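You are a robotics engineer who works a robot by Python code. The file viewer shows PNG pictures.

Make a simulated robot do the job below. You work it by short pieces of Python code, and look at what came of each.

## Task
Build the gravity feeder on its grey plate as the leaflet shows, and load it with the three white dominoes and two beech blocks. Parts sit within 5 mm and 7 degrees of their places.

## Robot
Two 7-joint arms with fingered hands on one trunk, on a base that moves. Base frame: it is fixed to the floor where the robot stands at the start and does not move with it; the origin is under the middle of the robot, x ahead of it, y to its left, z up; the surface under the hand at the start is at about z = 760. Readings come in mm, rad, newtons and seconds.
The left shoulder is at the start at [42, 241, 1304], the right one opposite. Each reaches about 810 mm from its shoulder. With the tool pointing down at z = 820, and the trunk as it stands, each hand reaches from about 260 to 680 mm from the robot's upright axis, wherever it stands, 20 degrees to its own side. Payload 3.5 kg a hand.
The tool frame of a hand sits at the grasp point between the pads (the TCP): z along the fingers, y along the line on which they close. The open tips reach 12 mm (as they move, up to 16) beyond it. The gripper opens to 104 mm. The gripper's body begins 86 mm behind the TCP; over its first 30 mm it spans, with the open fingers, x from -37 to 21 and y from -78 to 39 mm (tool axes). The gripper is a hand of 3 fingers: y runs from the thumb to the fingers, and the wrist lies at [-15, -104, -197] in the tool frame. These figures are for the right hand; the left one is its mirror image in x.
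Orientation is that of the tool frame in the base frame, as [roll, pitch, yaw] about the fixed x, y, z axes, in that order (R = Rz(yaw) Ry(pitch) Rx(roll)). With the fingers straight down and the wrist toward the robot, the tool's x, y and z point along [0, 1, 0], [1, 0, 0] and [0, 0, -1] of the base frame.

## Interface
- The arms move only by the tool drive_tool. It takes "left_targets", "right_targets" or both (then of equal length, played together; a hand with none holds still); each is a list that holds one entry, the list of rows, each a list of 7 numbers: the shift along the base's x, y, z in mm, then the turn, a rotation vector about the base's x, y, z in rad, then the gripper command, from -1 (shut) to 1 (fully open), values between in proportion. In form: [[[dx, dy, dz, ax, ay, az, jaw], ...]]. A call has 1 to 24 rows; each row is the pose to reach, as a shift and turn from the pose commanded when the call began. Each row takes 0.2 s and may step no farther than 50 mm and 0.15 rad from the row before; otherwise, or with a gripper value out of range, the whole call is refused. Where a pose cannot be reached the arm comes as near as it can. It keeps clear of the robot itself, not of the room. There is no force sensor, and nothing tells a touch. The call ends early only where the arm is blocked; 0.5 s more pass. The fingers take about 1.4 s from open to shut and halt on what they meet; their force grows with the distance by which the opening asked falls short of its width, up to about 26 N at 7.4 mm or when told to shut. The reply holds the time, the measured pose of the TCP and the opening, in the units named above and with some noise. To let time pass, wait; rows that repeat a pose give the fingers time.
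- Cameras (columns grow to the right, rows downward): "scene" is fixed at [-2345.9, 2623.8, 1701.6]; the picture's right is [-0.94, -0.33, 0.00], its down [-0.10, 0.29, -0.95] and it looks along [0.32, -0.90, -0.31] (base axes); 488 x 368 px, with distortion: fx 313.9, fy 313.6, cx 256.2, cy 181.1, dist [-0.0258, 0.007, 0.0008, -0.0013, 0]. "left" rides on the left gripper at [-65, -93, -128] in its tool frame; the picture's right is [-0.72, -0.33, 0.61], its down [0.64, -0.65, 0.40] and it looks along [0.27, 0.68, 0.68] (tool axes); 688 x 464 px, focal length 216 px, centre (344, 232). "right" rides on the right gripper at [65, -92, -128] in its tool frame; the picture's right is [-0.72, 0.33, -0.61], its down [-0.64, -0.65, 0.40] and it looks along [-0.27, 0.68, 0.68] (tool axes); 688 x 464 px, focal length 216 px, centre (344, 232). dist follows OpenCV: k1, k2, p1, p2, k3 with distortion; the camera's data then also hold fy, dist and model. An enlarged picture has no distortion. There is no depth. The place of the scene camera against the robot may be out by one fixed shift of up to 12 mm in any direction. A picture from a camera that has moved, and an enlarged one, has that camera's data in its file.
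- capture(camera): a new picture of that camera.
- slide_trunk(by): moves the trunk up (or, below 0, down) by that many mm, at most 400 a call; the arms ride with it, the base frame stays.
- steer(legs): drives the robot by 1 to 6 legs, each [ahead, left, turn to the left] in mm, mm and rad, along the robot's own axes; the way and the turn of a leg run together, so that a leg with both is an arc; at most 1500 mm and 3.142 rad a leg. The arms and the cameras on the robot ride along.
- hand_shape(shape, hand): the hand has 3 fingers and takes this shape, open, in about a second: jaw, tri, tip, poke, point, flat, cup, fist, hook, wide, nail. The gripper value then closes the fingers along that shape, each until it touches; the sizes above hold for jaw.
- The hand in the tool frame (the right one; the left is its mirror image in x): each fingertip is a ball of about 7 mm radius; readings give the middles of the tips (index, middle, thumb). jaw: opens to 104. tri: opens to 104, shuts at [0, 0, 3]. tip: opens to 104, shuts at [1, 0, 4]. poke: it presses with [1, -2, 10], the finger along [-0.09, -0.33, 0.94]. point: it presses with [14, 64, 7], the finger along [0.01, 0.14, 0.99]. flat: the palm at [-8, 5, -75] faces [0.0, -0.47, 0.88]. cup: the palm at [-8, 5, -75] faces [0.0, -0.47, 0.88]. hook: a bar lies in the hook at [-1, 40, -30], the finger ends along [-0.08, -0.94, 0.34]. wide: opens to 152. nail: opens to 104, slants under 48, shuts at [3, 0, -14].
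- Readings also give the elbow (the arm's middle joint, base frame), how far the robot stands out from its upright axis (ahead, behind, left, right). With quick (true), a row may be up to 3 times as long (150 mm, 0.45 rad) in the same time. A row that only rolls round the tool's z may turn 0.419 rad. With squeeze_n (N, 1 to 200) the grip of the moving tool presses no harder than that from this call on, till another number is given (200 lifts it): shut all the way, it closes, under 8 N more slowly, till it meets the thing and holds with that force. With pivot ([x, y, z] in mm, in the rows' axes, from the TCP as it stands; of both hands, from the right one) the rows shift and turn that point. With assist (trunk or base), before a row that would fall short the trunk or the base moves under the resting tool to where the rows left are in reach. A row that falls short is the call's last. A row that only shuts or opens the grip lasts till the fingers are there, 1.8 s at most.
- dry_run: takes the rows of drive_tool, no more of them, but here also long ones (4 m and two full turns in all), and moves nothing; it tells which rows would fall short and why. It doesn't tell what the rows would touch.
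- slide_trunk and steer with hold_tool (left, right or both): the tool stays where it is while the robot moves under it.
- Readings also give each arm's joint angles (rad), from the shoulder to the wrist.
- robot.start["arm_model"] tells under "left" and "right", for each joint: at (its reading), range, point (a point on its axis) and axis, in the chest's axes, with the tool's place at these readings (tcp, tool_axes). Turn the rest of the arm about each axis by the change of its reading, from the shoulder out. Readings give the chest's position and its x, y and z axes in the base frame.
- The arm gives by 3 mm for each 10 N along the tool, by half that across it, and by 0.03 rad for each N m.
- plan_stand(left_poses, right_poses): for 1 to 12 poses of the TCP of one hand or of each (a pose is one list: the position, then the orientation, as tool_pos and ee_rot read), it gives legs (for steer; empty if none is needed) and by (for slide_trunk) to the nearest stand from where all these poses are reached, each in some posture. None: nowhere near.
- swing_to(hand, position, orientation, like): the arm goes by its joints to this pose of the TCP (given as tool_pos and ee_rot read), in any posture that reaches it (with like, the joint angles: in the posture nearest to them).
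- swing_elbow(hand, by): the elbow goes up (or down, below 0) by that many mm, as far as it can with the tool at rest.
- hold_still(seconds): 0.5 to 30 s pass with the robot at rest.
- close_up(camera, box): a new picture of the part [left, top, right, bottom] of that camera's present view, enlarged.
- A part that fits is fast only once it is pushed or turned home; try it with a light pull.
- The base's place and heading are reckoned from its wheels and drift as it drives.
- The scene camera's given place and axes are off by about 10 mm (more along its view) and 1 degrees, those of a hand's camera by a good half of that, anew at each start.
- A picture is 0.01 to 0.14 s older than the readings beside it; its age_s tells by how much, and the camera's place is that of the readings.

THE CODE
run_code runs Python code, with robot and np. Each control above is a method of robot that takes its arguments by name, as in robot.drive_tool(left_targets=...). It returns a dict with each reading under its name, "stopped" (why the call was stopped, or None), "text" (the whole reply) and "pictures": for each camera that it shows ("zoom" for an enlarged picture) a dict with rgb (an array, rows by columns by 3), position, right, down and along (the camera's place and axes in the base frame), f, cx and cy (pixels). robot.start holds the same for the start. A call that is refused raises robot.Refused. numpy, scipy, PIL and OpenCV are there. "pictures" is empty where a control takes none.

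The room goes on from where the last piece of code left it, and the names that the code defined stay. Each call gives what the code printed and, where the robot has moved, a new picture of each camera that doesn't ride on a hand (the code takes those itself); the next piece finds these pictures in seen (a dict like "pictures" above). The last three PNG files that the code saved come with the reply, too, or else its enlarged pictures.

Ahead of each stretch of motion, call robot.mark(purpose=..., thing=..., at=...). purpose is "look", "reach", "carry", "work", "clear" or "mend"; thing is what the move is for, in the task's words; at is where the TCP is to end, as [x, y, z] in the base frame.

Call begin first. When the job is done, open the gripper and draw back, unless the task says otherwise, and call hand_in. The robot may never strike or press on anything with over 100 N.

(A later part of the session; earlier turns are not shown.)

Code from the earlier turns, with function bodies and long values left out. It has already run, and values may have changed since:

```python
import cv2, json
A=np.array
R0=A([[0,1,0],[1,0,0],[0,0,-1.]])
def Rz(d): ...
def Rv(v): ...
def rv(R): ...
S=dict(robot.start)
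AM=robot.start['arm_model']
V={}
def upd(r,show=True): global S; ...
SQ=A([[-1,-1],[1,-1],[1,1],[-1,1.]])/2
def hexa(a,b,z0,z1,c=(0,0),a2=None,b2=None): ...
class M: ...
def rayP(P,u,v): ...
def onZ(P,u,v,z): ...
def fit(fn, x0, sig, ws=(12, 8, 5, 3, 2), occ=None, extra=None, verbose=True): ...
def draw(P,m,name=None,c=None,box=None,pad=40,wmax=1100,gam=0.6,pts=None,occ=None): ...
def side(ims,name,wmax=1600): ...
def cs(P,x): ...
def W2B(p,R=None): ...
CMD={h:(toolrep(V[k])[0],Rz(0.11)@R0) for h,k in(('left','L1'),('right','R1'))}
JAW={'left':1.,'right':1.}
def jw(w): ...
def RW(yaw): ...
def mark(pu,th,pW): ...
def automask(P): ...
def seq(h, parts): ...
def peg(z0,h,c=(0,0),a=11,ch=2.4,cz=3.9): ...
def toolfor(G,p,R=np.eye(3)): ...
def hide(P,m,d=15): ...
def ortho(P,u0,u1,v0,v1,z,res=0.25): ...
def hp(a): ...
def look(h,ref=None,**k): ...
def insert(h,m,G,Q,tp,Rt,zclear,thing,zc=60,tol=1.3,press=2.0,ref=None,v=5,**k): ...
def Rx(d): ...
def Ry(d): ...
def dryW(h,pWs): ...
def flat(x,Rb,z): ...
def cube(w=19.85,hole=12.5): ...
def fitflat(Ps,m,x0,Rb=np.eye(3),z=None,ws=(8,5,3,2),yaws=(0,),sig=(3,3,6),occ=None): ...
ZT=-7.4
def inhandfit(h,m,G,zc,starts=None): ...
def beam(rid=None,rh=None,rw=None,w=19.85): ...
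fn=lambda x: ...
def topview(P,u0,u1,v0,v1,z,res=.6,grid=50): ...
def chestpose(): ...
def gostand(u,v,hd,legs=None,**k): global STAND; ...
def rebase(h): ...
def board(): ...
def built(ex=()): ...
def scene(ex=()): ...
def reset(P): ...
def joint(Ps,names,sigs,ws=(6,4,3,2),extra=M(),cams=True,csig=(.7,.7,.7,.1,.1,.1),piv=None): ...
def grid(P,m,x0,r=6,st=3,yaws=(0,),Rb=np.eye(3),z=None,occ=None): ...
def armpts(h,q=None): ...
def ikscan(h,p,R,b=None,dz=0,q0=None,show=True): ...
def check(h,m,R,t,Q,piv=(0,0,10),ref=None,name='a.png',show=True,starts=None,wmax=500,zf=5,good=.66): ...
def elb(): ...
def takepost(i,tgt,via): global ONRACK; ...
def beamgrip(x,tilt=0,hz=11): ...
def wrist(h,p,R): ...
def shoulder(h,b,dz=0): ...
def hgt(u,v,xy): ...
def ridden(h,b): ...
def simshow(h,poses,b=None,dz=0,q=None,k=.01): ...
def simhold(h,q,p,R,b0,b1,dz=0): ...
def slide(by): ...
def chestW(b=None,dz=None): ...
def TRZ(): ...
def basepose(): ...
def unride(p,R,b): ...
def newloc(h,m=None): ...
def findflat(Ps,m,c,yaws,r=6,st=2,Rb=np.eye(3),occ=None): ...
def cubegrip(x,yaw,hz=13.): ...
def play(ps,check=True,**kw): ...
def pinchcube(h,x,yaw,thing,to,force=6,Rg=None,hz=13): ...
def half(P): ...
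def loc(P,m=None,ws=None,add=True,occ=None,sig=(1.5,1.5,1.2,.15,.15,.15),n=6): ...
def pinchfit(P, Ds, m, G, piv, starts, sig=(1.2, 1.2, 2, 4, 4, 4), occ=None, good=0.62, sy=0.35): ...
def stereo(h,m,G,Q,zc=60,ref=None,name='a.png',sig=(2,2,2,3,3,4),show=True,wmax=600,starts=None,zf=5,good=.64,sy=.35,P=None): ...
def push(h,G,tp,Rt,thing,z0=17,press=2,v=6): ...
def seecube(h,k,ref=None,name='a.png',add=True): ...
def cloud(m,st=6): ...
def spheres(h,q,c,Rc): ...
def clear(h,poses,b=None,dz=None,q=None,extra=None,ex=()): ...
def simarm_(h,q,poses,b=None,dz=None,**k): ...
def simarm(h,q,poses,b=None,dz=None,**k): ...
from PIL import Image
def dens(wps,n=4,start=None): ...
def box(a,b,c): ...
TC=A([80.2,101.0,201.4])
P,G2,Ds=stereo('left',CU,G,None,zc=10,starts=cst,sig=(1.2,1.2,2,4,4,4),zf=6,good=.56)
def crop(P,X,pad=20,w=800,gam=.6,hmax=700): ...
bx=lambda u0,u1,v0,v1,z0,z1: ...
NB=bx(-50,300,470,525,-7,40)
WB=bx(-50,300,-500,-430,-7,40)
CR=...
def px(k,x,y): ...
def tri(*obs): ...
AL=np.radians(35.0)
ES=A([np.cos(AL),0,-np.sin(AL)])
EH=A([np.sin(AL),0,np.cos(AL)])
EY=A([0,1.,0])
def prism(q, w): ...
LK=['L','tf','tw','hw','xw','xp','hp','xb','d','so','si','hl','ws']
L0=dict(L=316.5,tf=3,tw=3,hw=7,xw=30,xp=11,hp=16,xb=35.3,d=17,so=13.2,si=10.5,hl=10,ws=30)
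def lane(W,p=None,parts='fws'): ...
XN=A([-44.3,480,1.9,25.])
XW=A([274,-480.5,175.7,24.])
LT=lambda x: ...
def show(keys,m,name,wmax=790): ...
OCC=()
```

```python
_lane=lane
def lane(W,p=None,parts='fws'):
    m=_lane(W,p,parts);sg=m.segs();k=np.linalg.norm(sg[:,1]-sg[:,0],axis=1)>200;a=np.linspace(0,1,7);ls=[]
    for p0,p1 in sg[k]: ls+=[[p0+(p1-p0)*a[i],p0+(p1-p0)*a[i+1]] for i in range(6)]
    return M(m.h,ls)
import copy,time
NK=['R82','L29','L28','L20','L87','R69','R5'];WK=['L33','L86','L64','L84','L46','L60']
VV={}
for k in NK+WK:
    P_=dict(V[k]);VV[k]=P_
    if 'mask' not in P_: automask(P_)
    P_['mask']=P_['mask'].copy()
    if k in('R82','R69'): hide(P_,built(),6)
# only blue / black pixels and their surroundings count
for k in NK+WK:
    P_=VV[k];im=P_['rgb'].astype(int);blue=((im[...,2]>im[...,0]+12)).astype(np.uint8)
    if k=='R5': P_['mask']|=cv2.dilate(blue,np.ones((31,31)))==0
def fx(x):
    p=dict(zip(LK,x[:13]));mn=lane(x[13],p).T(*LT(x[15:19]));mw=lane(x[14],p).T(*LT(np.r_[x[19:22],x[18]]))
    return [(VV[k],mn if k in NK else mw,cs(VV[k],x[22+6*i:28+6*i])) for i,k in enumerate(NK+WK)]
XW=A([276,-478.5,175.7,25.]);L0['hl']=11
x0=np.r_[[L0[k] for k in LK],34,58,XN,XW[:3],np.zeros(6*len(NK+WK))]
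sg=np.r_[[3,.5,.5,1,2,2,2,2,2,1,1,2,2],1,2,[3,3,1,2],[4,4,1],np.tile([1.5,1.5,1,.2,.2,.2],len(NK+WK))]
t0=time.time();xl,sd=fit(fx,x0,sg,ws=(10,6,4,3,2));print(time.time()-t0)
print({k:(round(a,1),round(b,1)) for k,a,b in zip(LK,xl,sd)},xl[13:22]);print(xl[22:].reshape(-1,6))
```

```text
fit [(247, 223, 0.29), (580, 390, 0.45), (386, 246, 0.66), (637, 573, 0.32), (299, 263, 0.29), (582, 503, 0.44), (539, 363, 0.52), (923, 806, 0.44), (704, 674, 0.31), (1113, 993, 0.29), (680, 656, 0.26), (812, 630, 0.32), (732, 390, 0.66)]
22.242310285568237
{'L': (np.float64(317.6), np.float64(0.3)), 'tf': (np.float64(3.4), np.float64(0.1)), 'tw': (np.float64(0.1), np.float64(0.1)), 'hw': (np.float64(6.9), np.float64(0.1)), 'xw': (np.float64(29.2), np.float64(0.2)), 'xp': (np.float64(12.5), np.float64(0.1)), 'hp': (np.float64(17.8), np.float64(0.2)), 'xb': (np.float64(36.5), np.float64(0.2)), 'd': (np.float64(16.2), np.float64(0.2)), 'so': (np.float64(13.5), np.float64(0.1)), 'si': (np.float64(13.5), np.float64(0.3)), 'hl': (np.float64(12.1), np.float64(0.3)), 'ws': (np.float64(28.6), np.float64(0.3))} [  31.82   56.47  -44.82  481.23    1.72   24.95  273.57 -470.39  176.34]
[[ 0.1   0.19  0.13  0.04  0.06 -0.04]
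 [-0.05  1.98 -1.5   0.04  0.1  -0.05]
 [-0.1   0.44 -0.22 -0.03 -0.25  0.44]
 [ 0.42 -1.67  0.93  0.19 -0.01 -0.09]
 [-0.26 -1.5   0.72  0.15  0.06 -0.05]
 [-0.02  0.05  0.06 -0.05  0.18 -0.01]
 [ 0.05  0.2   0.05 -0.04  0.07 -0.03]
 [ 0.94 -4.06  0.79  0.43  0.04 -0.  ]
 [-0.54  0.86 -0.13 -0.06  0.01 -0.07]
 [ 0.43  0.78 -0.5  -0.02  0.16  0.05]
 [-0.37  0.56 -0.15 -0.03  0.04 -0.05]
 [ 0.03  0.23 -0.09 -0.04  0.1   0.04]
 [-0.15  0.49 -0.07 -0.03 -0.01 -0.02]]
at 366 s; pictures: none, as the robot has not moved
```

```python
x1=xl.copy();x1[1]=3;x1[2]=3;x1[10]=10.8;x1[13]=34;x1[14]=58;x1[12]=30
sg2=sg.copy();sg2[[1,2,10]]=.08;sg2[[13,14]]=.3;sg2[12]=.5
xl2,sd=fit(fx,x1,sg2,ws=(3,2,2))
print({k:round(float(a),1) for k,a in zip(LK,xl2)},xl2[13:22]);print(xl2[22:].reshape(-1,6))
o=fx(xl2);dd=lambda i:draw(o[i][0],o[i][1],c=o[i][2],wmax=790,pad=15)
side([dd(7),dd(8)],'a.png');side([dd(9),dd(10)],'b.png');side([dd(4),dd(3)],'c.png')
```

```text
fit [(247, 211, 0.63), (583, 368, 0.59), (397, 195, 0.88), (638, 368, 0.76), (297, 181, 0.35), (509, 473, 0.45), (536, 372, 0.63), (912, 764, 0.38), (703, 512, 0.52), (1109, 883, 0.38), (676, 495, 0.51), (809, 628, 0.47), (724, 348, 0.66)]
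{'L': 317.9, 'tf': 3.2, 'tw': 2.8, 'hw': 6.7, 'xw': 29.6, 'xp': 12.8, 'hp': 16.9, 'xb': 36.8, 'd': 16.3, 'so': 13.4, 'si': 10.8, 'hl': 12.4, 'ws': 30.1} [  33.73   58.51  -44.9   482.36    1.8    24.8   273.79 -469.75  176.36]
[[ 0.08  0.28  0.2   0.04  0.08 -0.04]
 [-0.27  2.93 -2.36  0.01  0.01 -0.1 ]
 [-0.26  0.07  0.06  0.02 -0.41  0.66]
 [ 0.62 -2.91  1.42  0.45  0.02 -0.22]
 [-0.17 -1.52  1.48  0.28  0.07 -0.08]
 [ 0.05  0.18  0.08 -0.08  0.24 -0.05]
 [ 0.1   0.38  0.1  -0.05  0.05 -0.02]
 [ 0.56 -2.07  0.12  0.33 -0.   -0.03]
 [-0.64  0.5  -0.12  0.06  0.03 -0.08]
 [ 0.79 -0.22 -0.53  0.15  0.09  0.04]
 [-0.44 -0.29 -0.08  0.12  0.05 -0.06]
 [ 0.05  0.41 -0.2  -0.    0.11  0.04]
 [-0.02  0.44 -0.12  0.03  0.    0.01]]
at 366 s; pictures: a.png, b.png, c.png
```

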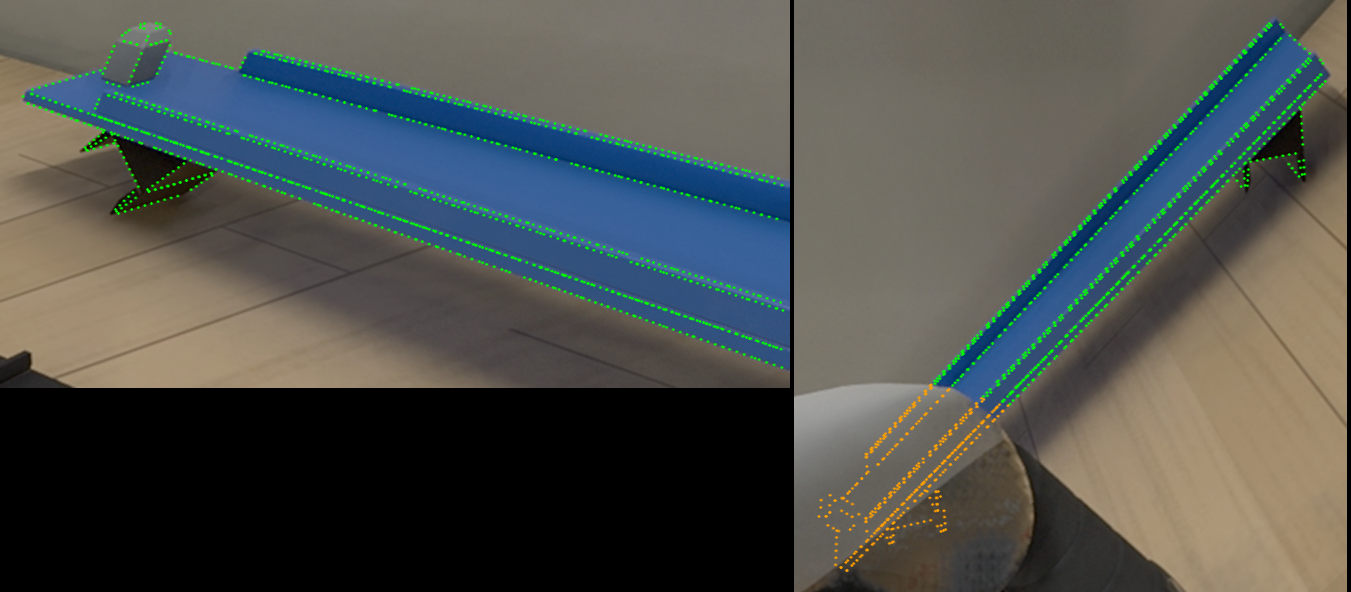

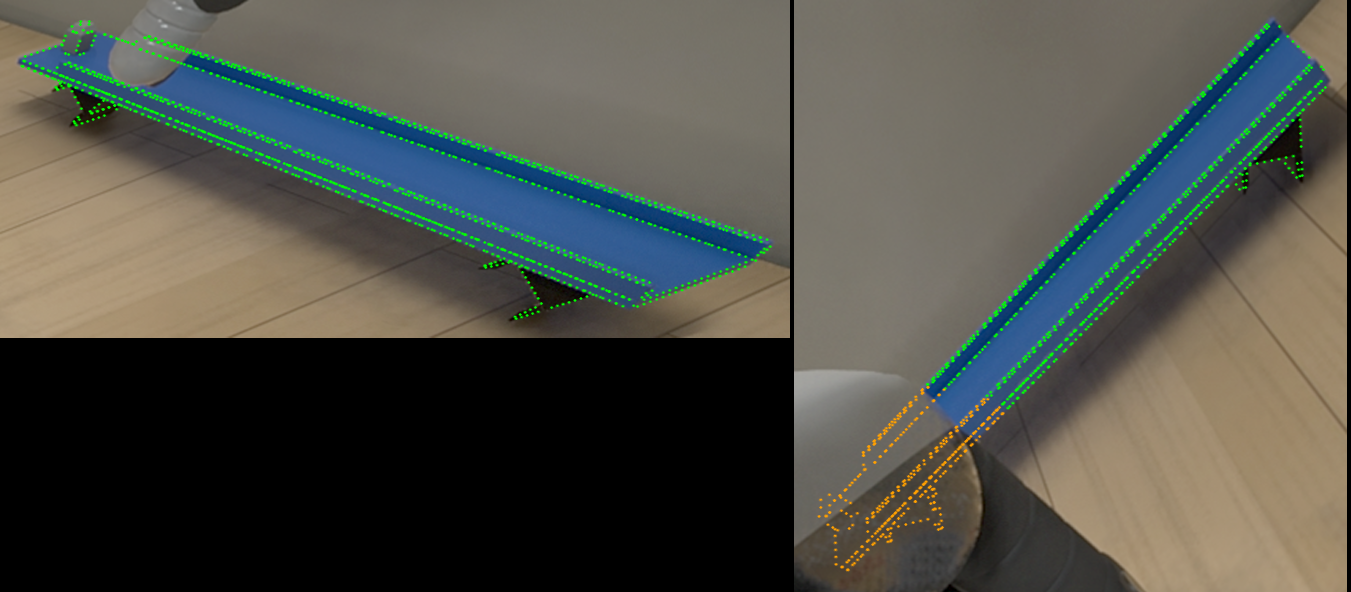

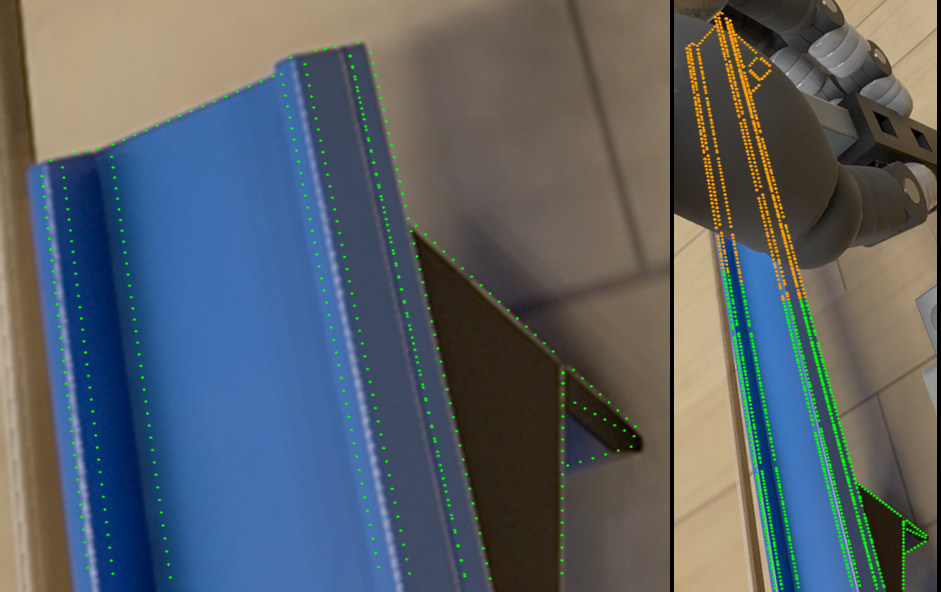

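```python
L1=dict(zip(LK,[318,3,3,7,30,13,17,36.8,16.3,13.4,10.8,12.4,30]))
XN=xl2[15:19].copy();XW=np.r_[xl2[19:22],xl2[18]]
NL=lane(34.5,L1);WL=lane(58.5,L1)
print(AM['left']['range'],AM['right']['range'],TRZ,basepose(),S['stands out'],S['left_joint angles'],S['right_joint angles'])
```

```text
[[-1.15192, 2.96706], [-0.40143, 2.56563], [-2.56563, 2.56563], [0.03491, 2.51327], [-2.86234, 2.86234], [-2.00713, 2.00713], [-3.00197, 3.00197]] [[-1.15192, 2.96706], [-0.40143, 2.56563], [-2.56563, 2.56563], [0.03491, 2.51327], [-2.86234, 2.86234], [-2.00713, 2.00713], [-3.00197, 3.00197]] <function TRZ at 0x7f83b921fb00> [-373.92  195.3   -29.62] [478.0, 240.0, 532.0, 507.0] [1.363, 0.946, -1.583, 1.958, 1.382, -0.742, -0.079] [0.686, 0.742, -0.738, 1.955, 1.269, -1.276, -0.482]
at 366 s; pictures: none, as the robot has not moved
```

```python
AMn={h:(A(AM[h]['point'],float),A([A(a)/np.linalg.norm(a) for a in AM[h]['axis']]),A(AM[h]['at'],float),A(AM[h]['tcp'],float),A(AM[h]['tool_axes'],float).T) for h in('left','right')}
RG=A(AM['left']['range'])
def rot(a,t): K=A([[0,-a[2],a[1]],[a[2],0,-a[0]],[-a[1],a[0],0]]);return np.eye(3)+np.sin(t)*K+(1-np.cos(t))*K@K
def lg(R):
    w=A([R[2,1]-R[1,2],R[0,2]-R[2,0],R[1,0]-R[0,1]])/2;s=np.linalg.norm(w);c=(np.trace(R)-1)/2
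    return w if s<1e-9 else w*np.arctan2(s,c)/s
def fkJ(h,q):
    Pn,An,at,tc,Ta=AMn[h];R=np.eye(3);t=np.zeros(3);pts=[];ax=[]
    for i in range(7):
        pts.append(R@Pn[i]+t);ax.append(R@An[i]);Ri=rot(An[i],q[i]-at[i]);t=t+R@(Pn[i]-Ri@Pn[i]);R=R@Ri
    p=R@tc+t;pts=A(pts);ax=A(ax);return p,R@Ta,pts,np.vstack([np.cross(ax,p-pts).T/1000,ax.T])
def fsim(h,q,poses,b,dz,k=.01):
    c,Rc=chestW(b,dz);q=A(q,float);out=[]
    for p,R in poses:
        t0,R0_,_,_=fkJ(h,q);pc=Rc.T@(A(p,float)-c);Rr=Rc.T@R;w=rv(Rr@R0_.T);n=int(max(np.linalg.norm(pc-t0)/15,np.linalg.norm(w)/.06,1))
        for a in np.linspace(0,1,n+1)[1:]:
            pa=t0+(pc-t0)*a;Ra=Rv(w*a)@R0_
            for it in range(2):
                t,Rq,pts,J=fkJ(h,q);e=np.r_[(pa-t)/1000,lg(Ra@Rq.T)];Jp=J.T@np.linalg.inv(J@J.T+1e-5*np.eye(6))
                q=np.clip(q+Jp@e+(np.eye(7)-Jp@J)@(k*(RG.mean(1)-q)),RG[:,0],RG[:,1])
            t,Rq,pts,J=fkJ(h,q);out.append((q.copy(),c+Rc@pts[3],np.linalg.norm(t-pa)+200*np.linalg.norm(lg(Ra@Rq.T))))
    return out
def rep(o):
    Qs=A([a[0] for a in o]);m=np.minimum(Qs-RG[:,0],RG[:,1]-Qs).min(0);return 'err %.0f/%.0f mg %.2f(j%d) elbow %s q %s'%(max(a[2] for a in o),o[-1][2],m.min(),m.argmin(),o[-1][1].round(0),Qs[-1].round(1))
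RI=A([[0,np.cos(AL),np.sin(AL)],[-1,0,0],[0,-np.sin(AL),np.cos(AL)]]).T
def inst(u): return RI,A([u,-99.8,61.2])-RI@A([L1['xb'],0,-L1['d']])
def lgrip(T,sy,x=158,z=3.):
    R,t=T;y=A([0,sy,0.]);zz=A([0,0,-1.]);return t+R@A([x,0,z]),R@np.c_[np.cross(y,zz),y,zz]
pN,RN=lgrip(LT(XN),-1);pNi,RNi=lgrip(inst(36),-1);pWd,RWd=lgrip(LT(XW),1);pWi,RWi=lgrip(inst(-36),1)
print(pN,pNi,pWd,pWi,wrist('left',pNi,RNi),wrist('left',pWi,RWi))
b3=basepose();dz3=TRZ();q0=S['left_joint angles']
o=fsim('left',q0,[(A([82,101,270]),RW(-90)),(pN+[0,0,90],RN),(pN,RN)],b3,dz3);print('pick N',rep(o));qN=o[-1][0]
o=fsim('left',qN,[(pN+[0,0,100],RN),(A([40,250,330]),RW(-45)),(pNi+[0,0,150],RNi),(pNi,RNi)],b3,dz3);print('place N at S3',rep(o))
qm=fsim('left',qN,[(pN+[0,0,100],RN),(A([20,300,330]),RW(-45))],b3,dz3)[-1][0]
for hd in (-45,-30,-15,0):
  for v in (150,50,-50,-150,-250):
    b=A([-372,v,hd]);o=fsim('left',qm,[(pNi+[0,0,150],RNi),(pNi,RNi)],b,dz3);print(hd,v,rep(o))
```

```text
[113.03 487.32  27.8 ] [ 36.   -11.59 146.53] [ 116.11 -459.71   27.8 ] [-36.   -11.59 146.53] [ -68.  -112.3  316.5] [  68.   -136.87  299.3 ]
pick N err 0/0 mg 0.01(j4) elbow [-32. 617. 455.] q [ 0.6  1.4 -1.5  1.3  2.9 -0.7 -2.2]
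place N at S3 err 1088/641 mg 0.00(j0) elbow [-179.  529.  254.] q [ 3.   2.6  2.3  2.   1.9  2.  -3. ]
-45 150 err 1332/514 mg 0.00(j0) elbow [-89. 419. 256.] q [ 3.   2.6  2.5  2.   2.   2.  -3. ]
-45 50 err 1357/194 mg 0.00(j0) elbow [120. 108. 585.] q [-1.2  2.6  0.7  2.1 -1.8  1.6 -0.7]
-45 -50 err 1301/132 mg 0.00(j0) elbow [122.  11. 581.] q [-1.2  2.6  0.5  2.3 -2.   1.6 -0.5]
-45 -150 err 1187/138 mg 0.00(j0) elbow [125. -78. 576.] q [-1.2  2.5  0.3  2.5 -2.3  1.7 -0.4]
-45 -250 err 799/234 mg 0.00(j1) elbow [-185.  154.  381.] q [ 2.1  2.6 -2.6  2.5  2.7  1.8 -2.2]
-30 150 err 1216/0 mg 0.00(j1) elbow [ -1. 117. 462.] q [ 1.5 -0.2 -2.1  1.2 -1.9  1.8 -1.3]
-30 50 err 1364/312 mg 0.00(j0) elbow [ 87. 231. 588.] q [-1.2  2.6  0.9  2.  -1.8  1.7 -0.8]
-30 -50 err 1334/149 mg 0.00(j1) elbow [ 39. 139. 340.] q [ 0.9  0.5 -1.5  2.1 -2.7  2.  -1.5]
-30 -150 err 1199/320 mg 0.00(j1) elbow [ -12. -199.  528.] q [ 1.8 -0.4  2.6  2.5  2.9  0.3  1.4]
-30 -250 err 1067/21 mg 0.00(j0) elbow [ 12. 127. 438.] q [ 1.   1.3 -1.9  2.5 -2.9  2.  -1.4]
-15 150 err 1292/579 mg 0.00(j0) elbow [ 24. 441. 593.] q [-1.2  2.6  1.   1.8 -1.8  1.8 -0.8]
-15 50 err 1238/448 mg 0.00(j0) elbow [ 24. 342. 591.] q [-1.2  2.6  1.   1.9 -1.9  1.8 -0.9]
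-15 -50 err 1321/321 mg 0.00(j0) elbow [ 25. 244. 588.] q [-1.2  2.6  0.9  2.1 -2.   1.7 -0.9]
-15 -150 err 1318/203 mg 0.00(j0) elbow [ 25. 147. 584.] q [-1.2  2.6  0.7  2.2 -2.2  1.7 -0.9]
-15 -250 err 894/770 mg 0.00(j0) elbow [ 23.  40. 598.] q [-1.2  2.6  1.2  2.5  2.9  2.  -2. ]
0 150 err 1205/233 mg 0.00(j1) elbow [-80. 248. 397.] q [ 1.2 -0.4 -2.   0.8 -2.4  1.8 -1.8]
0 50 err 1303/595 mg 0.00(j0) elbow [-65. 434. 592.] q [-1.2  2.6  1.   2.  -1.9  1.8 -0.8]
0 -50 err 1390/455 mg 0.00(j0) elbow [-65. 335. 590.] q [-1.2  2.6  1.   2.1 -2.1  1.8 -1. ]
0 -150 err 975/726 mg 0.00(j0) elbow [-66. 231. 600.] q [-1.2  2.6  1.3  2.5  2.9  2.  -2.2]
0 -250 err 791/670 mg 0.00(j0) elbow [-65. 133. 595.] q [-1.2  2.6  1.2  2.5  2.9  2.  -1.9]
at 366 s; pictures: none, as the robot has not moved
```

```python
def iks(h,p,R,b,dz,n=14,seed=0):
    c,Rc=chestW(b,dz);pc=Rc.T@(A(p,float)-c);Rr=Rc.T@R;rs=np.random.RandomState(seed);out=[]
    d=np.linalg.norm(wrist(h,p,R)-shoulder(h,b,dz))
    if d>578 or d<240: return out,d
    for i in range(n):
        q=A([rs.uniform(-.3,1.8),rs.uniform(0,1.5),rs.uniform(-2,.5),1.5,rs.uniform(-2.5,2.5),rs.uniform(-1.5,1.5),rs.uniform(-2.5,2.5)])
        for it in range(40):
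            t,Rq,pts,J=fkJ(h,q);e=np.r_[(pc-t)/1000,rv(Rr@Rq.T)];Jp=J.T@np.linalg.inv(J@J.T+1e-4*np.eye(6));dq=Jp@e
            q=np.clip(q+dq*min(1,.5/np.abs(dq).max()),RG[:,0],RG[:,1])
            if np.abs(e).max()<3e-4: out.append((q,c+Rc@pts[3],np.minimum(q-RG[:,0],RG[:,1]-q).min()));break
    return out,d
def best(h,p,R,b,dz,sgn=None):
    o,d=iks(h,p,R,b,dz);o=[a for a in o if a[1][2]>250 and a[0][1]>-.1 and a[1][2]<600]
    if not o: return 'none d=%.0f'%d
    f=lambda a:-min(a[2],.6)+.1*np.abs(a[0][[4,6]]).sum()
    out='d=%.0f '%d
    for sg_ in(-1,1):
        oo=[a for a in o if a[0][5]*sg_>0]
        if oo: a=min(oo,key=f);out+='| mg %.2f e%s q%s'%(a[2],a[1].round(0).astype(int).tolist(),a[0].round(1).tolist())
    return out
print('narrow place, left')
for b in ([-374,195,-30],[-372,50,-30],[-372,-50,-30],[-372,-150,-20],[-385,-60,5],[-372,-150,10],[-372,-220,0]): print(b,best('left',pNi,RNi,A(b,float),dz3))
print('wide place, left')
for b in ([-374,195,-30],[-372,100,-60],[-372,0,-60],[-372,-50,-30],[-372,-150,-20],[-372,-150,-45],[-372,-220,0]): print(b,best('left',pWi,RWi,A(b,float),dz3))
print('wide pick, left')
for b in ([-372,0,-60],[-372,-50,-45],[-372,-150,-20],[-372,-150,-45],[-372,-220,0]): print(b,best('left',pWd,RWd,A(b,float),dz3))
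print('narrow pick, left')
for b in ([-374,195,-30],[-374,195,0],[-372,300,-15],[-372,400,-15]): print(b,best('left',pN,RN,A(b,float),dz3))
```

```text
narrow place, left
[-374, 195, -30] none d=547
[-372, 50, -30] none d=422
[-372, -50, -30] none d=345
[-372, -150, -20] none d=314
[-385, -60, 5] d=458 | mg 0.05 e[-175, 143, 275] q[0.7, -0.1, -1.2, 1.5, -0.3, -2.0, 0.7]| mg 0.00 e[-165, 148, 282] q[0.7, -0.1, -1.3, 1.5, 2.9, 2.0, -2.4]
[-372, -150, 10] d=412 | mg 0.13 e[-213, 118, 253] q[0.6, 0.1, -1.1, 1.8, -0.4, -1.9, 0.6]| mg 0.00 e[-190, 135, 270] q[0.7, 0.1, -1.2, 1.8, 2.9, 1.9, -2.5]
[-372, -220, 0] d=348 | mg 0.10 e[-203, 126, 257] q[0.4, 0.4, -1.0, 2.1, -0.3, -1.9, 0.6]
wide place, left
[-374, 195, -30] none d=623
[-372, 100, -60] d=432 | mg 0.35 e[127, 125, 378] q[1.0, 0.8, -1.3, 1.7, 1.9, -1.7, -1.1]| mg 0.00 e[78, 143, 305] q[0.6, 0.7, -0.7, 1.7, -1.5, 2.0, 2.1]
[-372, 0, -60] d=366 | mg 0.46 e[142, 111, 405] q[0.8, 1.1, -1.3, 2.0, 1.8, -1.5, -1.1]| mg 0.00 e[74, 143, 310] q[0.2, 0.8, -0.5, 2.0, -1.6, 2.0, 2.1]
[-372, -50, -30] d=442 | mg 0.37 e[89, 82, 473] q[1.6, 0.4, -2.2, 1.6, 2.2, -1.4, -1.5]| mg 0.02 e[41, 138, 342] q[0.9, 0.5, -1.3, 1.6, -1.5, 2.0, 1.9]
[-372, -150, -20] d=425 | mg 0.32 e[59, 76, 481] q[1.6, 0.5, -2.3, 1.7, 2.1, -1.5, -1.6]| mg 0.00 e[8, 130, 359] q[1.0, 0.6, -1.4, 1.7, -1.5, 2.0, 1.7]
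[-372, -150, -45] d=340 | mg 0.37 e[91, 114, 420] q[0.8, 1.2, -1.4, 2.1, 1.7, -1.6, -1.3]| mg 0.00 e[33, 137, 345] q[0.1, 1.0, -0.6, 2.1, -1.6, 2.0, 1.9]
[-372, -220, 0] d=472 | mg 0.34 e[-23, 62, 474] q[1.6, 0.2, -2.2, 1.5, 2.0, -1.6, -1.8]| mg 0.00 e[-54, 97, 393] q[1.2, 0.3, -1.7, 1.5, -1.5, 2.0, 1.4]
wide pick, left
[-372, 0, -60] none d=589
[-372, -50, -45] none d=609
[-372, -150, -20] none d=633
[-372, -150, -45] d=541 | mg 0.61 e[4, -119, 286] q[0.7, 0.2, -0.6, 1.0, 0.9, -0.9, -0.7]| mg 0.50 e[15, -114, 293] q[0.7, 0.3, -0.7, 1.0, -2.2, 0.9, 2.5]
[-372, -220, 0] none d=661
narrow pick, left
[-374, 195, -30] d=492 | mg 0.59 e[-146, 572, 292] q[-0.2, 0.7, 0.5, 1.3, 1.4, -1.4, -1.6]| mg 1.15 e[-43, 621, 447] q[0.2, 1.4, -1.0, 1.3, -0.4, 0.7, 1.1]
[-374, 195, 0] d=556 | mg 0.65 e[-139, 569, 315] q[0.7, 0.5, -0.5, 0.8, 1.4, -1.4, -1.7]| mg 0.77 e[-109, 601, 378] q[1.1, 0.7, -1.6, 0.8, -0.9, 1.0, 1.3]
[-372, 300, -15] d=488 | mg 0.59 e[-150, 633, 257] q[0.3, 0.5, -0.0, 1.4, 1.1, -1.4, -1.4]| mg 0.69 e[-42, 706, 418] q[1.1, 1.0, -1.9, 1.4, -0.8, 0.6, 1.6]
[-372, 400, -15] d=483 | mg 0.84 e[-118, 724, 270] q[0.4, 0.5, -0.5, 1.4, 1.2, -1.2, -1.1]| mg 0.63 e[-10, 754, 409] q[1.2, 0.8, -1.9, 1.4, -1.0, 0.4, 1.9]
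at 366 s; pictures: none, as the robot has not moved
```

```python
print(S['trunk travel left (down, up)'],dz3)
print('narrow place, left')
for dz in (40,100):
  for b in ([-374,100,0],[-372,0,0],[-372,0,20],[-385,-60,5],[-372,-150,10],[-372,-100,30]): print(dz,b,best('left',pNi,RNi,A(b,float),dz))
pN2,RN2=lgrip(LT(XN),1);pNi2,RNi2=lgrip(inst(36),1)
print('narrow place 180, right')
for b in ([-372,200,0],[-372,200,30],[-372,100,30],[-372,0,30],[-372,0,60],[-372,300,0]): print(b,best('right',pNi2,RNi2,A(b,float),dz3))
print('narrow place 0, right')
for b in ([-372,300,0],[-372,200,0],[-372,200,-20],[-372,100,0],[-372,0,0]): print(b,best('right',pNi,RNi,A(b,float),dz3))
print('narrow pick +92, right')
for b in ([-372,200,45],[-372,300,30],[-372,400,30],[-372,400,10],[-372,500,0]): print(b,best('right',pN2,RN2,A(b,float),dz3))
print('narrow pick -88, right')
for b in ([-372,400,45],[-372,500,30],[-372,600,20],[-372,700,0]): print(b,best('right',pN,RN,A(b,float),dz3))
print('narrow pick +92, left')
for b in ([-374,195,-30],[-374,195,0],[-372,100,0],[-372,0,0]): print(b,best('left',pN2,RN2,A(b,float),dz3))
print('wide pick -94, right')
for b in ([-372,-100,0],[-372,-100,20],[-372,-200,20],[-372,-150,35]): print(b,best('right',pWd,RWd,A(b,float),dz3))
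```

```text
[-379.0, 375.0] -19.0
narrow place, left
40 [-374, 100, 0] none d=586
40 [-372, 0, 0] none d=512
40 [-372, 0, 20] none d=560
40 [-385, -60, 5] none d=494
40 [-372, -150, 10] d=452 | mg 0.34 e[-244, 105, 303] q[0.4, 0.0, -1.1, 1.6, -0.5, -1.7, 0.6]| mg 0.00 e[-210, 129, 325] q[0.6, 0.1, -1.3, 1.6, 2.9, 1.7, -2.4]
40 [-372, -100, 30] none d=527
100 [-374, 100, 0] none d=622
100 [-372, 0, 0] none d=552
100 [-372, 0, 20] none d=596
100 [-385, -60, 5] none d=536
100 [-372, -150, 10] d=497 | mg 0.46 e[-220, 112, 386] q[0.6, 0.1, -1.4, 1.3, -0.3, -1.5, 0.9]| mg 0.00 e[-223, 111, 384] q[0.6, 0.1, -1.3, 1.3, 2.9, 1.5, -2.2]
100 [-372, -100, 30] none d=565
narrow place 180, right
[-372, 200, 0] d=507 | mg 0.14 e[-121, -205, 358] q[0.9, 0.7, -1.0, 1.2, 1.8, -1.9, -2.8]| mg 0.26 e[-111, -216, 384] q[1.0, 0.7, -1.2, 1.2, -1.2, 1.8, 0.3]
[-372, 200, 30] d=421 | mg 0.12 e[-119, -215, 342] q[-0.3, 0.9, 0.3, 1.7, 1.8, -1.9, -2.8]| mg 0.75 e[-37, -232, 497] q[0.8, 1.6, -1.4, 1.7, -0.8, 1.3, 0.1]
[-372, 100, 30] d=401 | mg 0.26 e[-83, -281, 323] q[-0.0, 0.9, -0.0, 1.8, 1.7, -1.7, -2.5]| mg 0.69 e[-25, -308, 428] q[0.3, 1.3, -0.7, 1.8, -1.1, 1.3, 0.5]
[-372, 0, 30] d=406 | mg 0.61 e[-10, -346, 353] q[0.5, 1.0, -0.7, 1.8, 1.8, -1.4, -2.4]| mg 0.72 e[11, -350, 388] q[0.7, 1.1, -1.0, 1.8, -1.2, 1.3, 0.7]
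[-372, 0, 60] d=344 | mg 0.35 e[-64, -303, 329] q[-0.7, 0.6, 0.7, 2.1, 1.7, -1.7, -2.5]| mg 0.44 e[130, -199, 583] q[-0.1, 1.9, -1.1, 2.1, 0.0, 0.6, -0.5]
[-372, 300, 0] d=530 | mg 0.14 e[-125, -142, 402] q[1.1, 0.8, -1.3, 1.1, -1.2, 1.9, 0.0]
narrow place 0, right
[-372, 300, 0] d=386 | mg 0.62 e[-294, -231, 435] q[0.1, 1.4, -0.6, 1.9, 1.6, -0.3, 0.4]| mg 0.37 e[-251, -234, 488] q[1.5, 1.4, -2.2, 1.9, -0.4, 0.0, 2.5]
[-372, 200, 0] d=346 | mg 0.44 e[-293, -295, 354] q[0.1, 1.1, -0.5, 2.1, 0.8, -0.6, 0.9]| mg 0.44 e[-283, -303, 369] q[0.2, 1.1, -0.6, 2.1, -2.4, 0.5, -2.1]
[-372, 200, -20] d=412 | mg 0.74 e[-337, -212, 273] q[0.5, 0.5, -0.7, 1.8, 0.9, -0.9, 0.5]| mg 0.44 e[-329, -239, 298] q[0.6, 0.6, -0.8, 1.8, -2.2, 0.8, -2.6]
[-372, 100, 0] d=332 | mg 0.38 e[-270, -331, 286] q[0.2, 0.7, -0.6, 2.1, 0.5, -0.9, 1.1]| mg 0.24 e[-290, -304, 263] q[0.1, 0.6, -0.5, 2.1, -2.6, 0.9, -2.2]
[-372, 0, 0] d=348 | mg 0.45 e[-136, -406, 341] q[0.9, 0.7, -1.5, 2.1, 0.1, -0.9, 1.9]
narrow pick +92, right
[-372, 200, 45] d=523 | mg 0.65 e[-3, 142, 271] q[0.6, 0.3, -0.5, 1.1, 0.8, -0.9, -0.6]| mg 0.42 e[12, 136, 280] q[0.6, 0.3, -0.6, 1.1, -2.3, 0.9, 2.6]
[-372, 300, 30] d=520 | mg 0.62 e[-32, 161, 272] q[0.6, 0.2, -0.6, 1.1, 0.9, -1.0, -0.8]| mg 0.56 e[-16, 153, 283] q[0.7, 0.3, -0.8, 1.1, -2.1, 0.9, 2.4]
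[-372, 400, 30] d=476 | mg 0.84 e[-52, 174, 259] q[0.4, 0.4, -0.5, 1.4, 1.0, -1.1, -0.8]| mg 0.59 e[-24, 158, 282] q[0.5, 0.6, -0.7, 1.4, -2.0, 0.9, 2.4]
[-372, 400, 10] d=546 | mg 0.59 e[-26, 189, 350] q[1.1, 0.2, -1.6, 0.9, 1.7, -0.7, -1.0]
[-372, 500, 0] d=551 | mg 0.54 e[-93, 243, 316] q[0.9, 0.1, -1.1, 0.9, 1.4, -1.0, -1.2]| mg 0.00 e[-31, 277, 427] q[1.4, -0.0, -2.6, 0.9, 0.1, 0.6, 1.3]
narrow pick -88, right
[-372, 400, 45] d=507 | mg 0.07 e[56, 330, 319] q[0.8, 0.5, -1.2, 1.2, -2.3, 1.9, -0.1]
[-372, 500, 30] d=500 | mg 0.09 e[24, 338, 320] q[0.9, 0.4, -1.3, 1.3, -2.4, 1.9, -0.2]
[-372, 600, 20] d=487 | mg 0.11 e[-14, 351, 320] q[0.8, 0.5, -1.3, 1.4, -2.5, 1.9, -0.4]
[-372, 700, 0] d=524 | mg 0.24 e[-164, 490, 258] q[0.5, -0.1, -0.4, 1.1, -0.5, -1.8, 1.9]| mg 0.27 e[-85, 406, 333] q[1.0, 0.3, -1.5, 1.1, -2.5, 1.7, -0.7]
narrow pick +92, left
[-374, 195, -30] d=425 | mg 0.11 e[-145, 512, 252] q[-0.1, 0.5, 0.1, 1.7, -0.1, -1.9, 2.0]| mg 0.18 e[-77, 573, 326] q[0.0, 0.9, -0.4, 1.7, -2.7, 1.8, -0.6]
[-374, 195, 0] d=517 | mg 0.26 e[-168, 451, 255] q[0.5, 0.1, -0.3, 1.2, -0.4, -1.7, 1.8]| mg 0.32 e[-101, 540, 337] q[0.9, 0.4, -1.4, 1.2, -2.5, 1.7, -0.7]
[-372, 100, 0] d=514 | mg 0.35 e[-174, 416, 261] q[0.5, 0.3, -0.3, 1.2, -0.3, -1.7, 1.7]| mg 0.28 e[-125, 496, 345] q[0.9, 0.6, -1.3, 1.2, -2.6, 1.6, -0.9]
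[-372, 0, 0] d=532 | mg 0.60 e[-166, 308, 264] q[0.5, 0.2, 0.2, 1.0, -0.5, -1.4, 1.4]| mg 0.28 e[-143, 426, 355] q[0.9, 0.7, -1.2, 1.0, -2.6, 1.4, -1.1]
wide pick -94, right
[-372, -100, 0] d=518 | mg 0.37 e[-170, -334, 253] q[0.5, -0.0, 0.1, 1.2, -0.7, -1.6, 1.6]| mg 0.31 e[-113, -479, 343] q[0.9, 0.6, -1.3, 1.2, -2.6, 1.6, -0.8]
[-372, -100, 20] d=457 | mg 0.20 e[-157, -441, 257] q[0.1, 0.5, -0.0, 1.5, -0.1, -1.8, 1.9]| mg 0.58 e[-19, -496, 431] q[1.2, 1.1, -2.0, 1.5, -2.2, 1.4, -0.4]
[-372, -200, 20] d=457 | mg 0.06 e[-113, -522, 266] q[0.3, 0.6, -0.4, 1.5, 0.1, -1.9, 2.3]| mg 0.51 e[11, -540, 411] q[1.2, 0.9, -1.9, 1.5, -2.1, 1.5, -0.2]
[-372, -150, 35] d=419 | mg 0.27 e[-70, -535, 344] q[-0.2, 1.0, -0.2, 1.7, 0.5, -1.7, 2.6]| mg 0.18 e[-80, -532, 333] q[-0.3, 0.9, -0.1, 1.7, -2.7, 1.8, -0.6]
at 366 s; pictures: none, as the robot has not moved
```

```python
def dryB(h,legs,pre=(),full=False):
    # legs: list of (stand,dz,[(p,R)...]); the poses are mapped onto the chest as it stands now
    c0,Rc0=chestW();ps=list(pre)
    for b,dz,poses in legs:
        c,Rc=chestW(A(b,float),dz);Rr=Rc0@Rc.T
        ps+=[(Rr@(A(p,float)-c)+c0,Rr@R) for p,R in poses]
    p0,Rr=CMD[h];rows=[]
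    for p,R in ps:
        q,Rb=W2B(p,R);rows.append([float(a) for a in np.r_[q-p0,rv(Rb@Rr.T),0]])
    try: r=robot.dry_run(**{h+'_targets':[rows]})
    except Exception as e: return 'refused '+str(e)[:150]
    return r['text'] if full else r['text'].split('\n'+h+' fingertips')[0].replace('\n',' | ')[:260]
def mid(Ra,Rb,a=.5): return Rv(rv(Rb@Ra.T)*a)@Ra
up=(A([82,101,290]),RW(-90))
pathN=[(A([60,380,200]),RW(-70)),(pN+[0,0,60],RN),(pN,RN),(pN+[0,0,120],RN),(A([60,300,320]),RW(-50)),(A([36,80,320]),RW(-10)),(pNi+[0,0,120],mid(RW(0),RNi,.8)),(pNi+[0,0,30],RNi),(pNi,RNi)]
print(dryB('left',[(b3,dz3,pathN)],[up],True)[:1500])
for b in ([-372,250,-60],[-372,200,-60],[-372,150,-50],[-372,200,-75],[-372,100,-60]):
    for dz in(-19,30): print(b,dz,dryB('left',[(b,dz,pathN)],[up]))
```

```text
left hand would fall short: row 6, 7, 8, 9, 10 (row 6: joint 4 at its end (1 is at the shoulder); short by 33.0 mm and 0.087 rad; the last pose is in reach with the trunk moved by -50.0 mm; with assist the robot looks for a place from which the rows are in reach)
left fingertips at the last pose, as now bent (base frame): [[443.0, -133.0, 911.0], [433.0, -164.0, 969.0], [413.0, -141.0, 912.0]]
[-372, 250, -60] -19 left hand would fall short: row 2, 3, 6, 7, 8, 9, 10 (row 2: joint 4 at its end (1 is at the shoulder); short by 299.0 mm and 0.576 rad; another posture of the arm reaches the last pose; with assist the robot looks for a place from which the rows are in reach)
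[-372, 250, -60] 30 left hand would fall short: row 2, 3, 6, 7, 8, 9, 10 (row 2: joint 4 at its end (1 is at the shoulder); short by 295.0 mm and 0.541 rad; another posture of the arm reaches the last pose; with assist the robot looks for a place from which the rows are in reach)
[-372, 200, -60] -19 left hand would fall short: row 2, 3, 6, 7, 8, 9, 10 (row 2: joint 4 at its end (1 is at the shoulder); short by 351.0 mm and 0.611 rad; another posture of the arm reaches the last pose; with assist the robot looks for a place from which the rows are in reach)
[-372, 200, -60] 30 left hand would fall short: row 2, 3, 6, 7, 8, 9, 10 (row 2: joint 4 at its end (1 is at the shoulder); short by 346.0 mm and 0.593 rad; another posture of the arm reaches the last pose; with assist the robot looks for a place from which the rows are in reach)
[-372, 150, -50] -19 left hand would fall short: row 2, 6, 7, 8, 9, 10 (row 2: joint 4 at its end (1 is at the shoulder); short by 291.0 mm and 0.419 rad; another posture of the arm reaches the last pose; with assist the robot looks for a place from which the rows are in reach)
[-372, 150, -50] 30 left hand would fall short: row 6, 7, 8, 9, 10 (row 6: joint 4 at its end (1 is at the shoulder); short by 27.0 mm and 0.07 rad; another posture of the arm reaches the last pose; with assist the robot looks for a place from which the rows are in reach)
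[-372, 200, -75] -19 left hand would fall short: row 2, 3, 4, 5, 6, 7, 8, 9, 10 (row 2: joint 4 at its end (1 is at the shoulder); short by 475.0 mm and 0.89 rad; another posture of the arm reaches the last pose; with assist the robot looks for a place from which the rows are in r
[-372, 200, -75] 30 left hand would fall short: row 2, 3, 4, 5, 6, 7, 8, 9, 10 (row 2: joint 4 at its end (1 is at the shoulder); short by 477.0 mm and 0.89 rad; another posture of the arm reaches the last pose; with assist the robot looks for a place from which the rows are in r
[-372, 100, -60] -19 left hand would fall short: row 2, 3, 4, 7, 8, 9, 10 (row 2: joint 4 at its end (1 is at the shoulder); short by 450.0 mm and 0.663 rad; another posture of the arm reaches the last pose; with assist the robot looks for a place from which the rows are in reach)
[-372, 100, -60] 30 left hand would fall short: row 2, 3, 4, 6, 7, 8, 9, 10 (row 2: joint 4 at its end (1 is at the shoulder); short by 448.0 mm and 0.646 rad; another posture of the arm reaches the last pose; with assist the robot looks for a place from which the rows are in rea
at 366 s; pictures: scene
```

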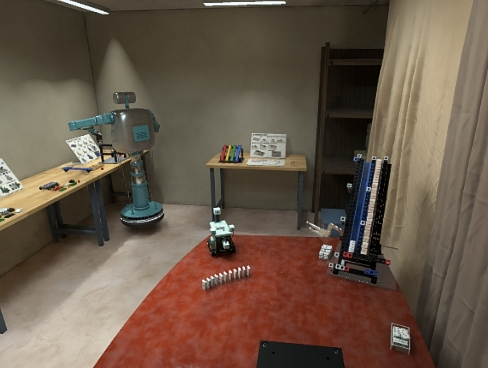

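```python
def pathN(pre=0):
    Rp=RN@Ry(pre);Ri=RNi@Ry(pre)
    return [(A([140,330,220]),RW(-70)),(pN+[0,0,60],Rp),(pN,Rp),(pN+[0,0,70],Rp),(A([160,400,200]),RW(-55)),(A([170,230,275]),RW(-20)),(A([120,60,275]),mid(RW(0),Ri,.4)),(pNi+[10,0,80],Ri),(pNi+[0,0,30],Ri),(pNi,Ri)]
print(wrist('left',pN,RN@Ry(10)),wrist('left',pNi,RNi@Ry(10)))
for b in (b3,[-372,200,-45],[-372,150,-30],[-372,150,-45],[-372,100,-30],[-372,100,-45]):
    for dz in(-19,40):
        o=fsim('left',q0,[up]+pathN(),A(b,float),dz)
        print(b,dz,rep(o),'\n    ',dryB('left',[(b,dz,pathN())],[up])[:150])
```

```text
[ 90.34 590.66 224.41] [ -68.   -140.28  296.43]
[-373.92  195.3   -29.62] -19 err 87/8 mg 0.00(j4) elbow [-57. 162. 369.] q [ 1.1 -0.3 -1.5  0.9  0.3 -2.   1.4] 
     left hand would fall short: row 11 (row 11: the arm would meet the other arm; short by 30.0 mm and 0.0 rad; the last pose is in reach with the trunk m
[-373.92  195.3   -29.62] 40 err 78/78 mg 0.00(j1) elbow [-108.  158.  412.] q [ 0.9 -0.4 -1.1  0.4 -0.1 -1.7  1.3] 
     left hand would fall short: row 9, 10, 11 (row 9: the arm would meet the other arm; short by 12.0 mm and 0.035 rad; the last pose is in reach with the
[-372, 200, -45] -19 err 70/0 mg 0.00(j2) elbow [ 34. 125. 423.] q [ 1.4  0.1 -1.9  1.3  1.  -2.   1.9] 
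     every row is in reach
[-372, 200, -45] 40 err 100/0 mg 0.00(j2) elbow [ -6. 127. 448.] q [ 1.2 -0.  -1.9  1.   0.9 -1.9  1.8] 
     every row is in reach
[-372, 150, -30] -19 err 841/841 mg 0.00(j0) elbow [ 83. 327. 605.] q [-1.2  2.6  1.5  2.3  2.9  2.  -2.4] 
     every row is in reach
[-372, 150, -30] 40 err 890/890 mg 0.00(j0) elbow [ 69. 336. 671.] q [-1.2  2.6  1.4  2.3  2.9  2.  -2.2] 
     left hand would fall short: row 10, 11 (row 10: the arm would meet the other arm; short by 33.0 mm and 0.0 rad; the last pose is in reach with the tru
[-372, 150, -45] -19 err 57/0 mg 0.00(j2) elbow [ 65. 104. 434.] q [ 1.4  0.2 -1.9  1.6  1.1 -2.   2. ] 
     every row is in reach
[-372, 150, -45] 40 err 50/0 mg 0.00(j2) elbow [ 33. 111. 451.] q [ 1.2  0.1 -1.9  1.3  1.  -1.9  1.9] 
     every row is in reach
[-372, 100, -30] -19 err 1093/370 mg 0.00(j0) elbow [ 87. 280. 589.] q [-1.2  2.6  0.9  1.9 -1.8  1.7 -0.9] 
     every row is in reach
[-372, 100, -30] 40 err 865/865 mg 0.00(j0) elbow [ 69. 286. 670.] q [-1.2  2.6  1.4  2.4  2.9  2.  -2.2] 
     every row is in reach
[-372, 100, -45] -19 err 63/0 mg 0.00(j3) elbow [ 87.  84. 441.] q [ 1.4  0.3 -2.   1.8  1.1 -2.   2.1] 
     left hand would fall short: row 8, 9, 10, 11 (row 8: joint 4 at its end (1 is at the shoulder); short by 151.0 mm and 0.384 rad; another posture of th
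[-372, 100, -45] 40 err 58/0 mg 0.00(j2) elbow [ 60.  93. 458.] q [ 1.2  0.3 -2.   1.6  1.  -1.9  2. ] 
     every row is in reach
at 366 s; pictures: scene
```

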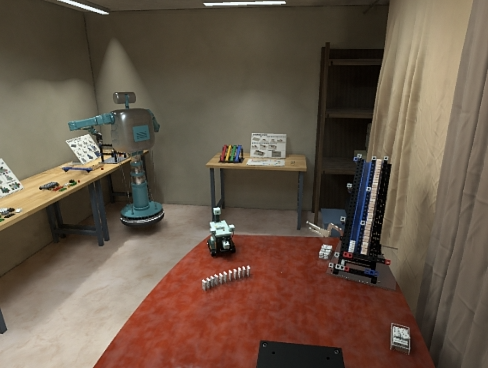

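```python
def spare(b,dz):
    out=[]
    for t in (6,12,18,24):
        r=dryB('left',[(b,dz,pathN()+[(pNi,Rx(t)@RNi)])],[up]);out.append('ok' if r.startswith('every') else r[26:90])
        if out[-1]!='ok': break
    return out
print(wrist('left',pNi,Rx(10)@RNi))
for b in ([-374,195,-40],[-374,195,-45],[-374,195,-52],[-372,160,-45],[-372,160,-52]):
    for dz in(-19,20): print(b,dz,spare(b,dz))
```

```text
[ -68.   -140.28  296.43]
[-374, 195, -40] -19 ['ok', 'ok', ': row 12 (row 12: the arm would meet the other arm; short by 0.0']
[-374, 195, -40] 20 ['ok', 'ok', ': row 12 (row 12: joint 2 at its end (1 is at the shoulder); sho']
[-374, 195, -45] -19 ['ok', 'ok', 'ok', 'ok']
[-374, 195, -45] 20 ['ok', 'ok', 'ok', ': row 12 (row 12: joint 2 at its end (1 is at the shoulder); sho']
[-374, 195, -52] -19 [': row 8 (row 8: joint 4 at its end (1 is at the shoulder); short']
[-374, 195, -52] 20 ['ok', 'ok', 'ok', 'ok']
[-372, 160, -45] -19 ['ok', 'ok', 'ok', 'ok']
[-372, 160, -45] 20 ['ok', 'ok', 'ok', 'ok']
[-372, 160, -52] -19 [': row 7, 8, 9, 10, 11, 12 (row 7: joint 2, 4, 5 at its end (1 is']
[-372, 160, -52] 20 ['ok', 'ok', 'ok', 'ok']
at 366 s; pictures: scene
```

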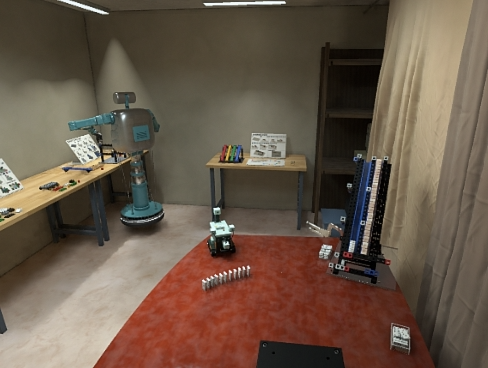

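```python
b5=A([-374,195,-45.]);pt,Rt=toolfor(G2,TC,Rz(-90));Rt=RW(-90)
hp_,hR_=unride(pN+[0,0,75],RN,b5);print(hp_,np.degrees(rv(hR_@R0.T)),ridden('right',b5)[0])
wps=[(pt+[0,0,32],Rt,jw(36)),(A([100,200,265]),RW(-86),jw(44)),(A([90,420,190]),RW(-78),jw(60)),(hp_,hR_,jw(70))]
print(dryW('left',[(w[0],w[1]) for w in wps]))
mark('clear','white cap',wps[0][0])
play({'left':seq('left',[('jaw',jw(36)),([wps[0]],14)])})
mark('reach','narrow blue lane',pN)
play({'left':seq('left',[(wps[1:],[40,45,35])])})
gostand(*b5);elb();print(S['left_joint angles'])
r=upd(robot.hand_shape(shape='jaw',hand='left'));JAW['left']=1.
P=newloc('left');PN0=P
Image.fromarray(P['rgb']).resize((1376,928)).save('a.png')
```

```text
[ 18.17 606.3  102.8 ] [  0.     0.   -72.83] [-178.31 -196.09  202.12]
every row is in reach
left W [ 81.42  98.45 245.82] err [-2.57  1.    0.35] [ 0.31 -0.26 -0.36] w 35.7
left W [ 15.65 601.32 101.42] err [-3.38 -2.3   0.59] [ 0.33  0.11 -0.46] w 70.5
stand [-373.79  195.99  -44.18] err [array([-4.31, -1.69, -0.11]), array([ 1.24,  0.3 , -2.89])] [458.0, 240.0, 683.0, 507.0]
elbows L [-77. 619. 499.] R [-525. -254.  332.]
[1.6, 2.096, -2.335, 1.613, 2.48, -0.782, -1.92]
loc q [0.78, 0.78, 0.78, 0.78] d [ 2.03 -3.13 -0.06  0.11 -0.   -0.25] tool [107.72 487.32 100.47] [  0.25   0.95 -87.49]
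stand [-373.37  194.4   -44.44]
OFF [3.25 1.08 0.5 ] [-0.41 -0.17  0.34]
at 390 s; pictures: scene, a.png
```

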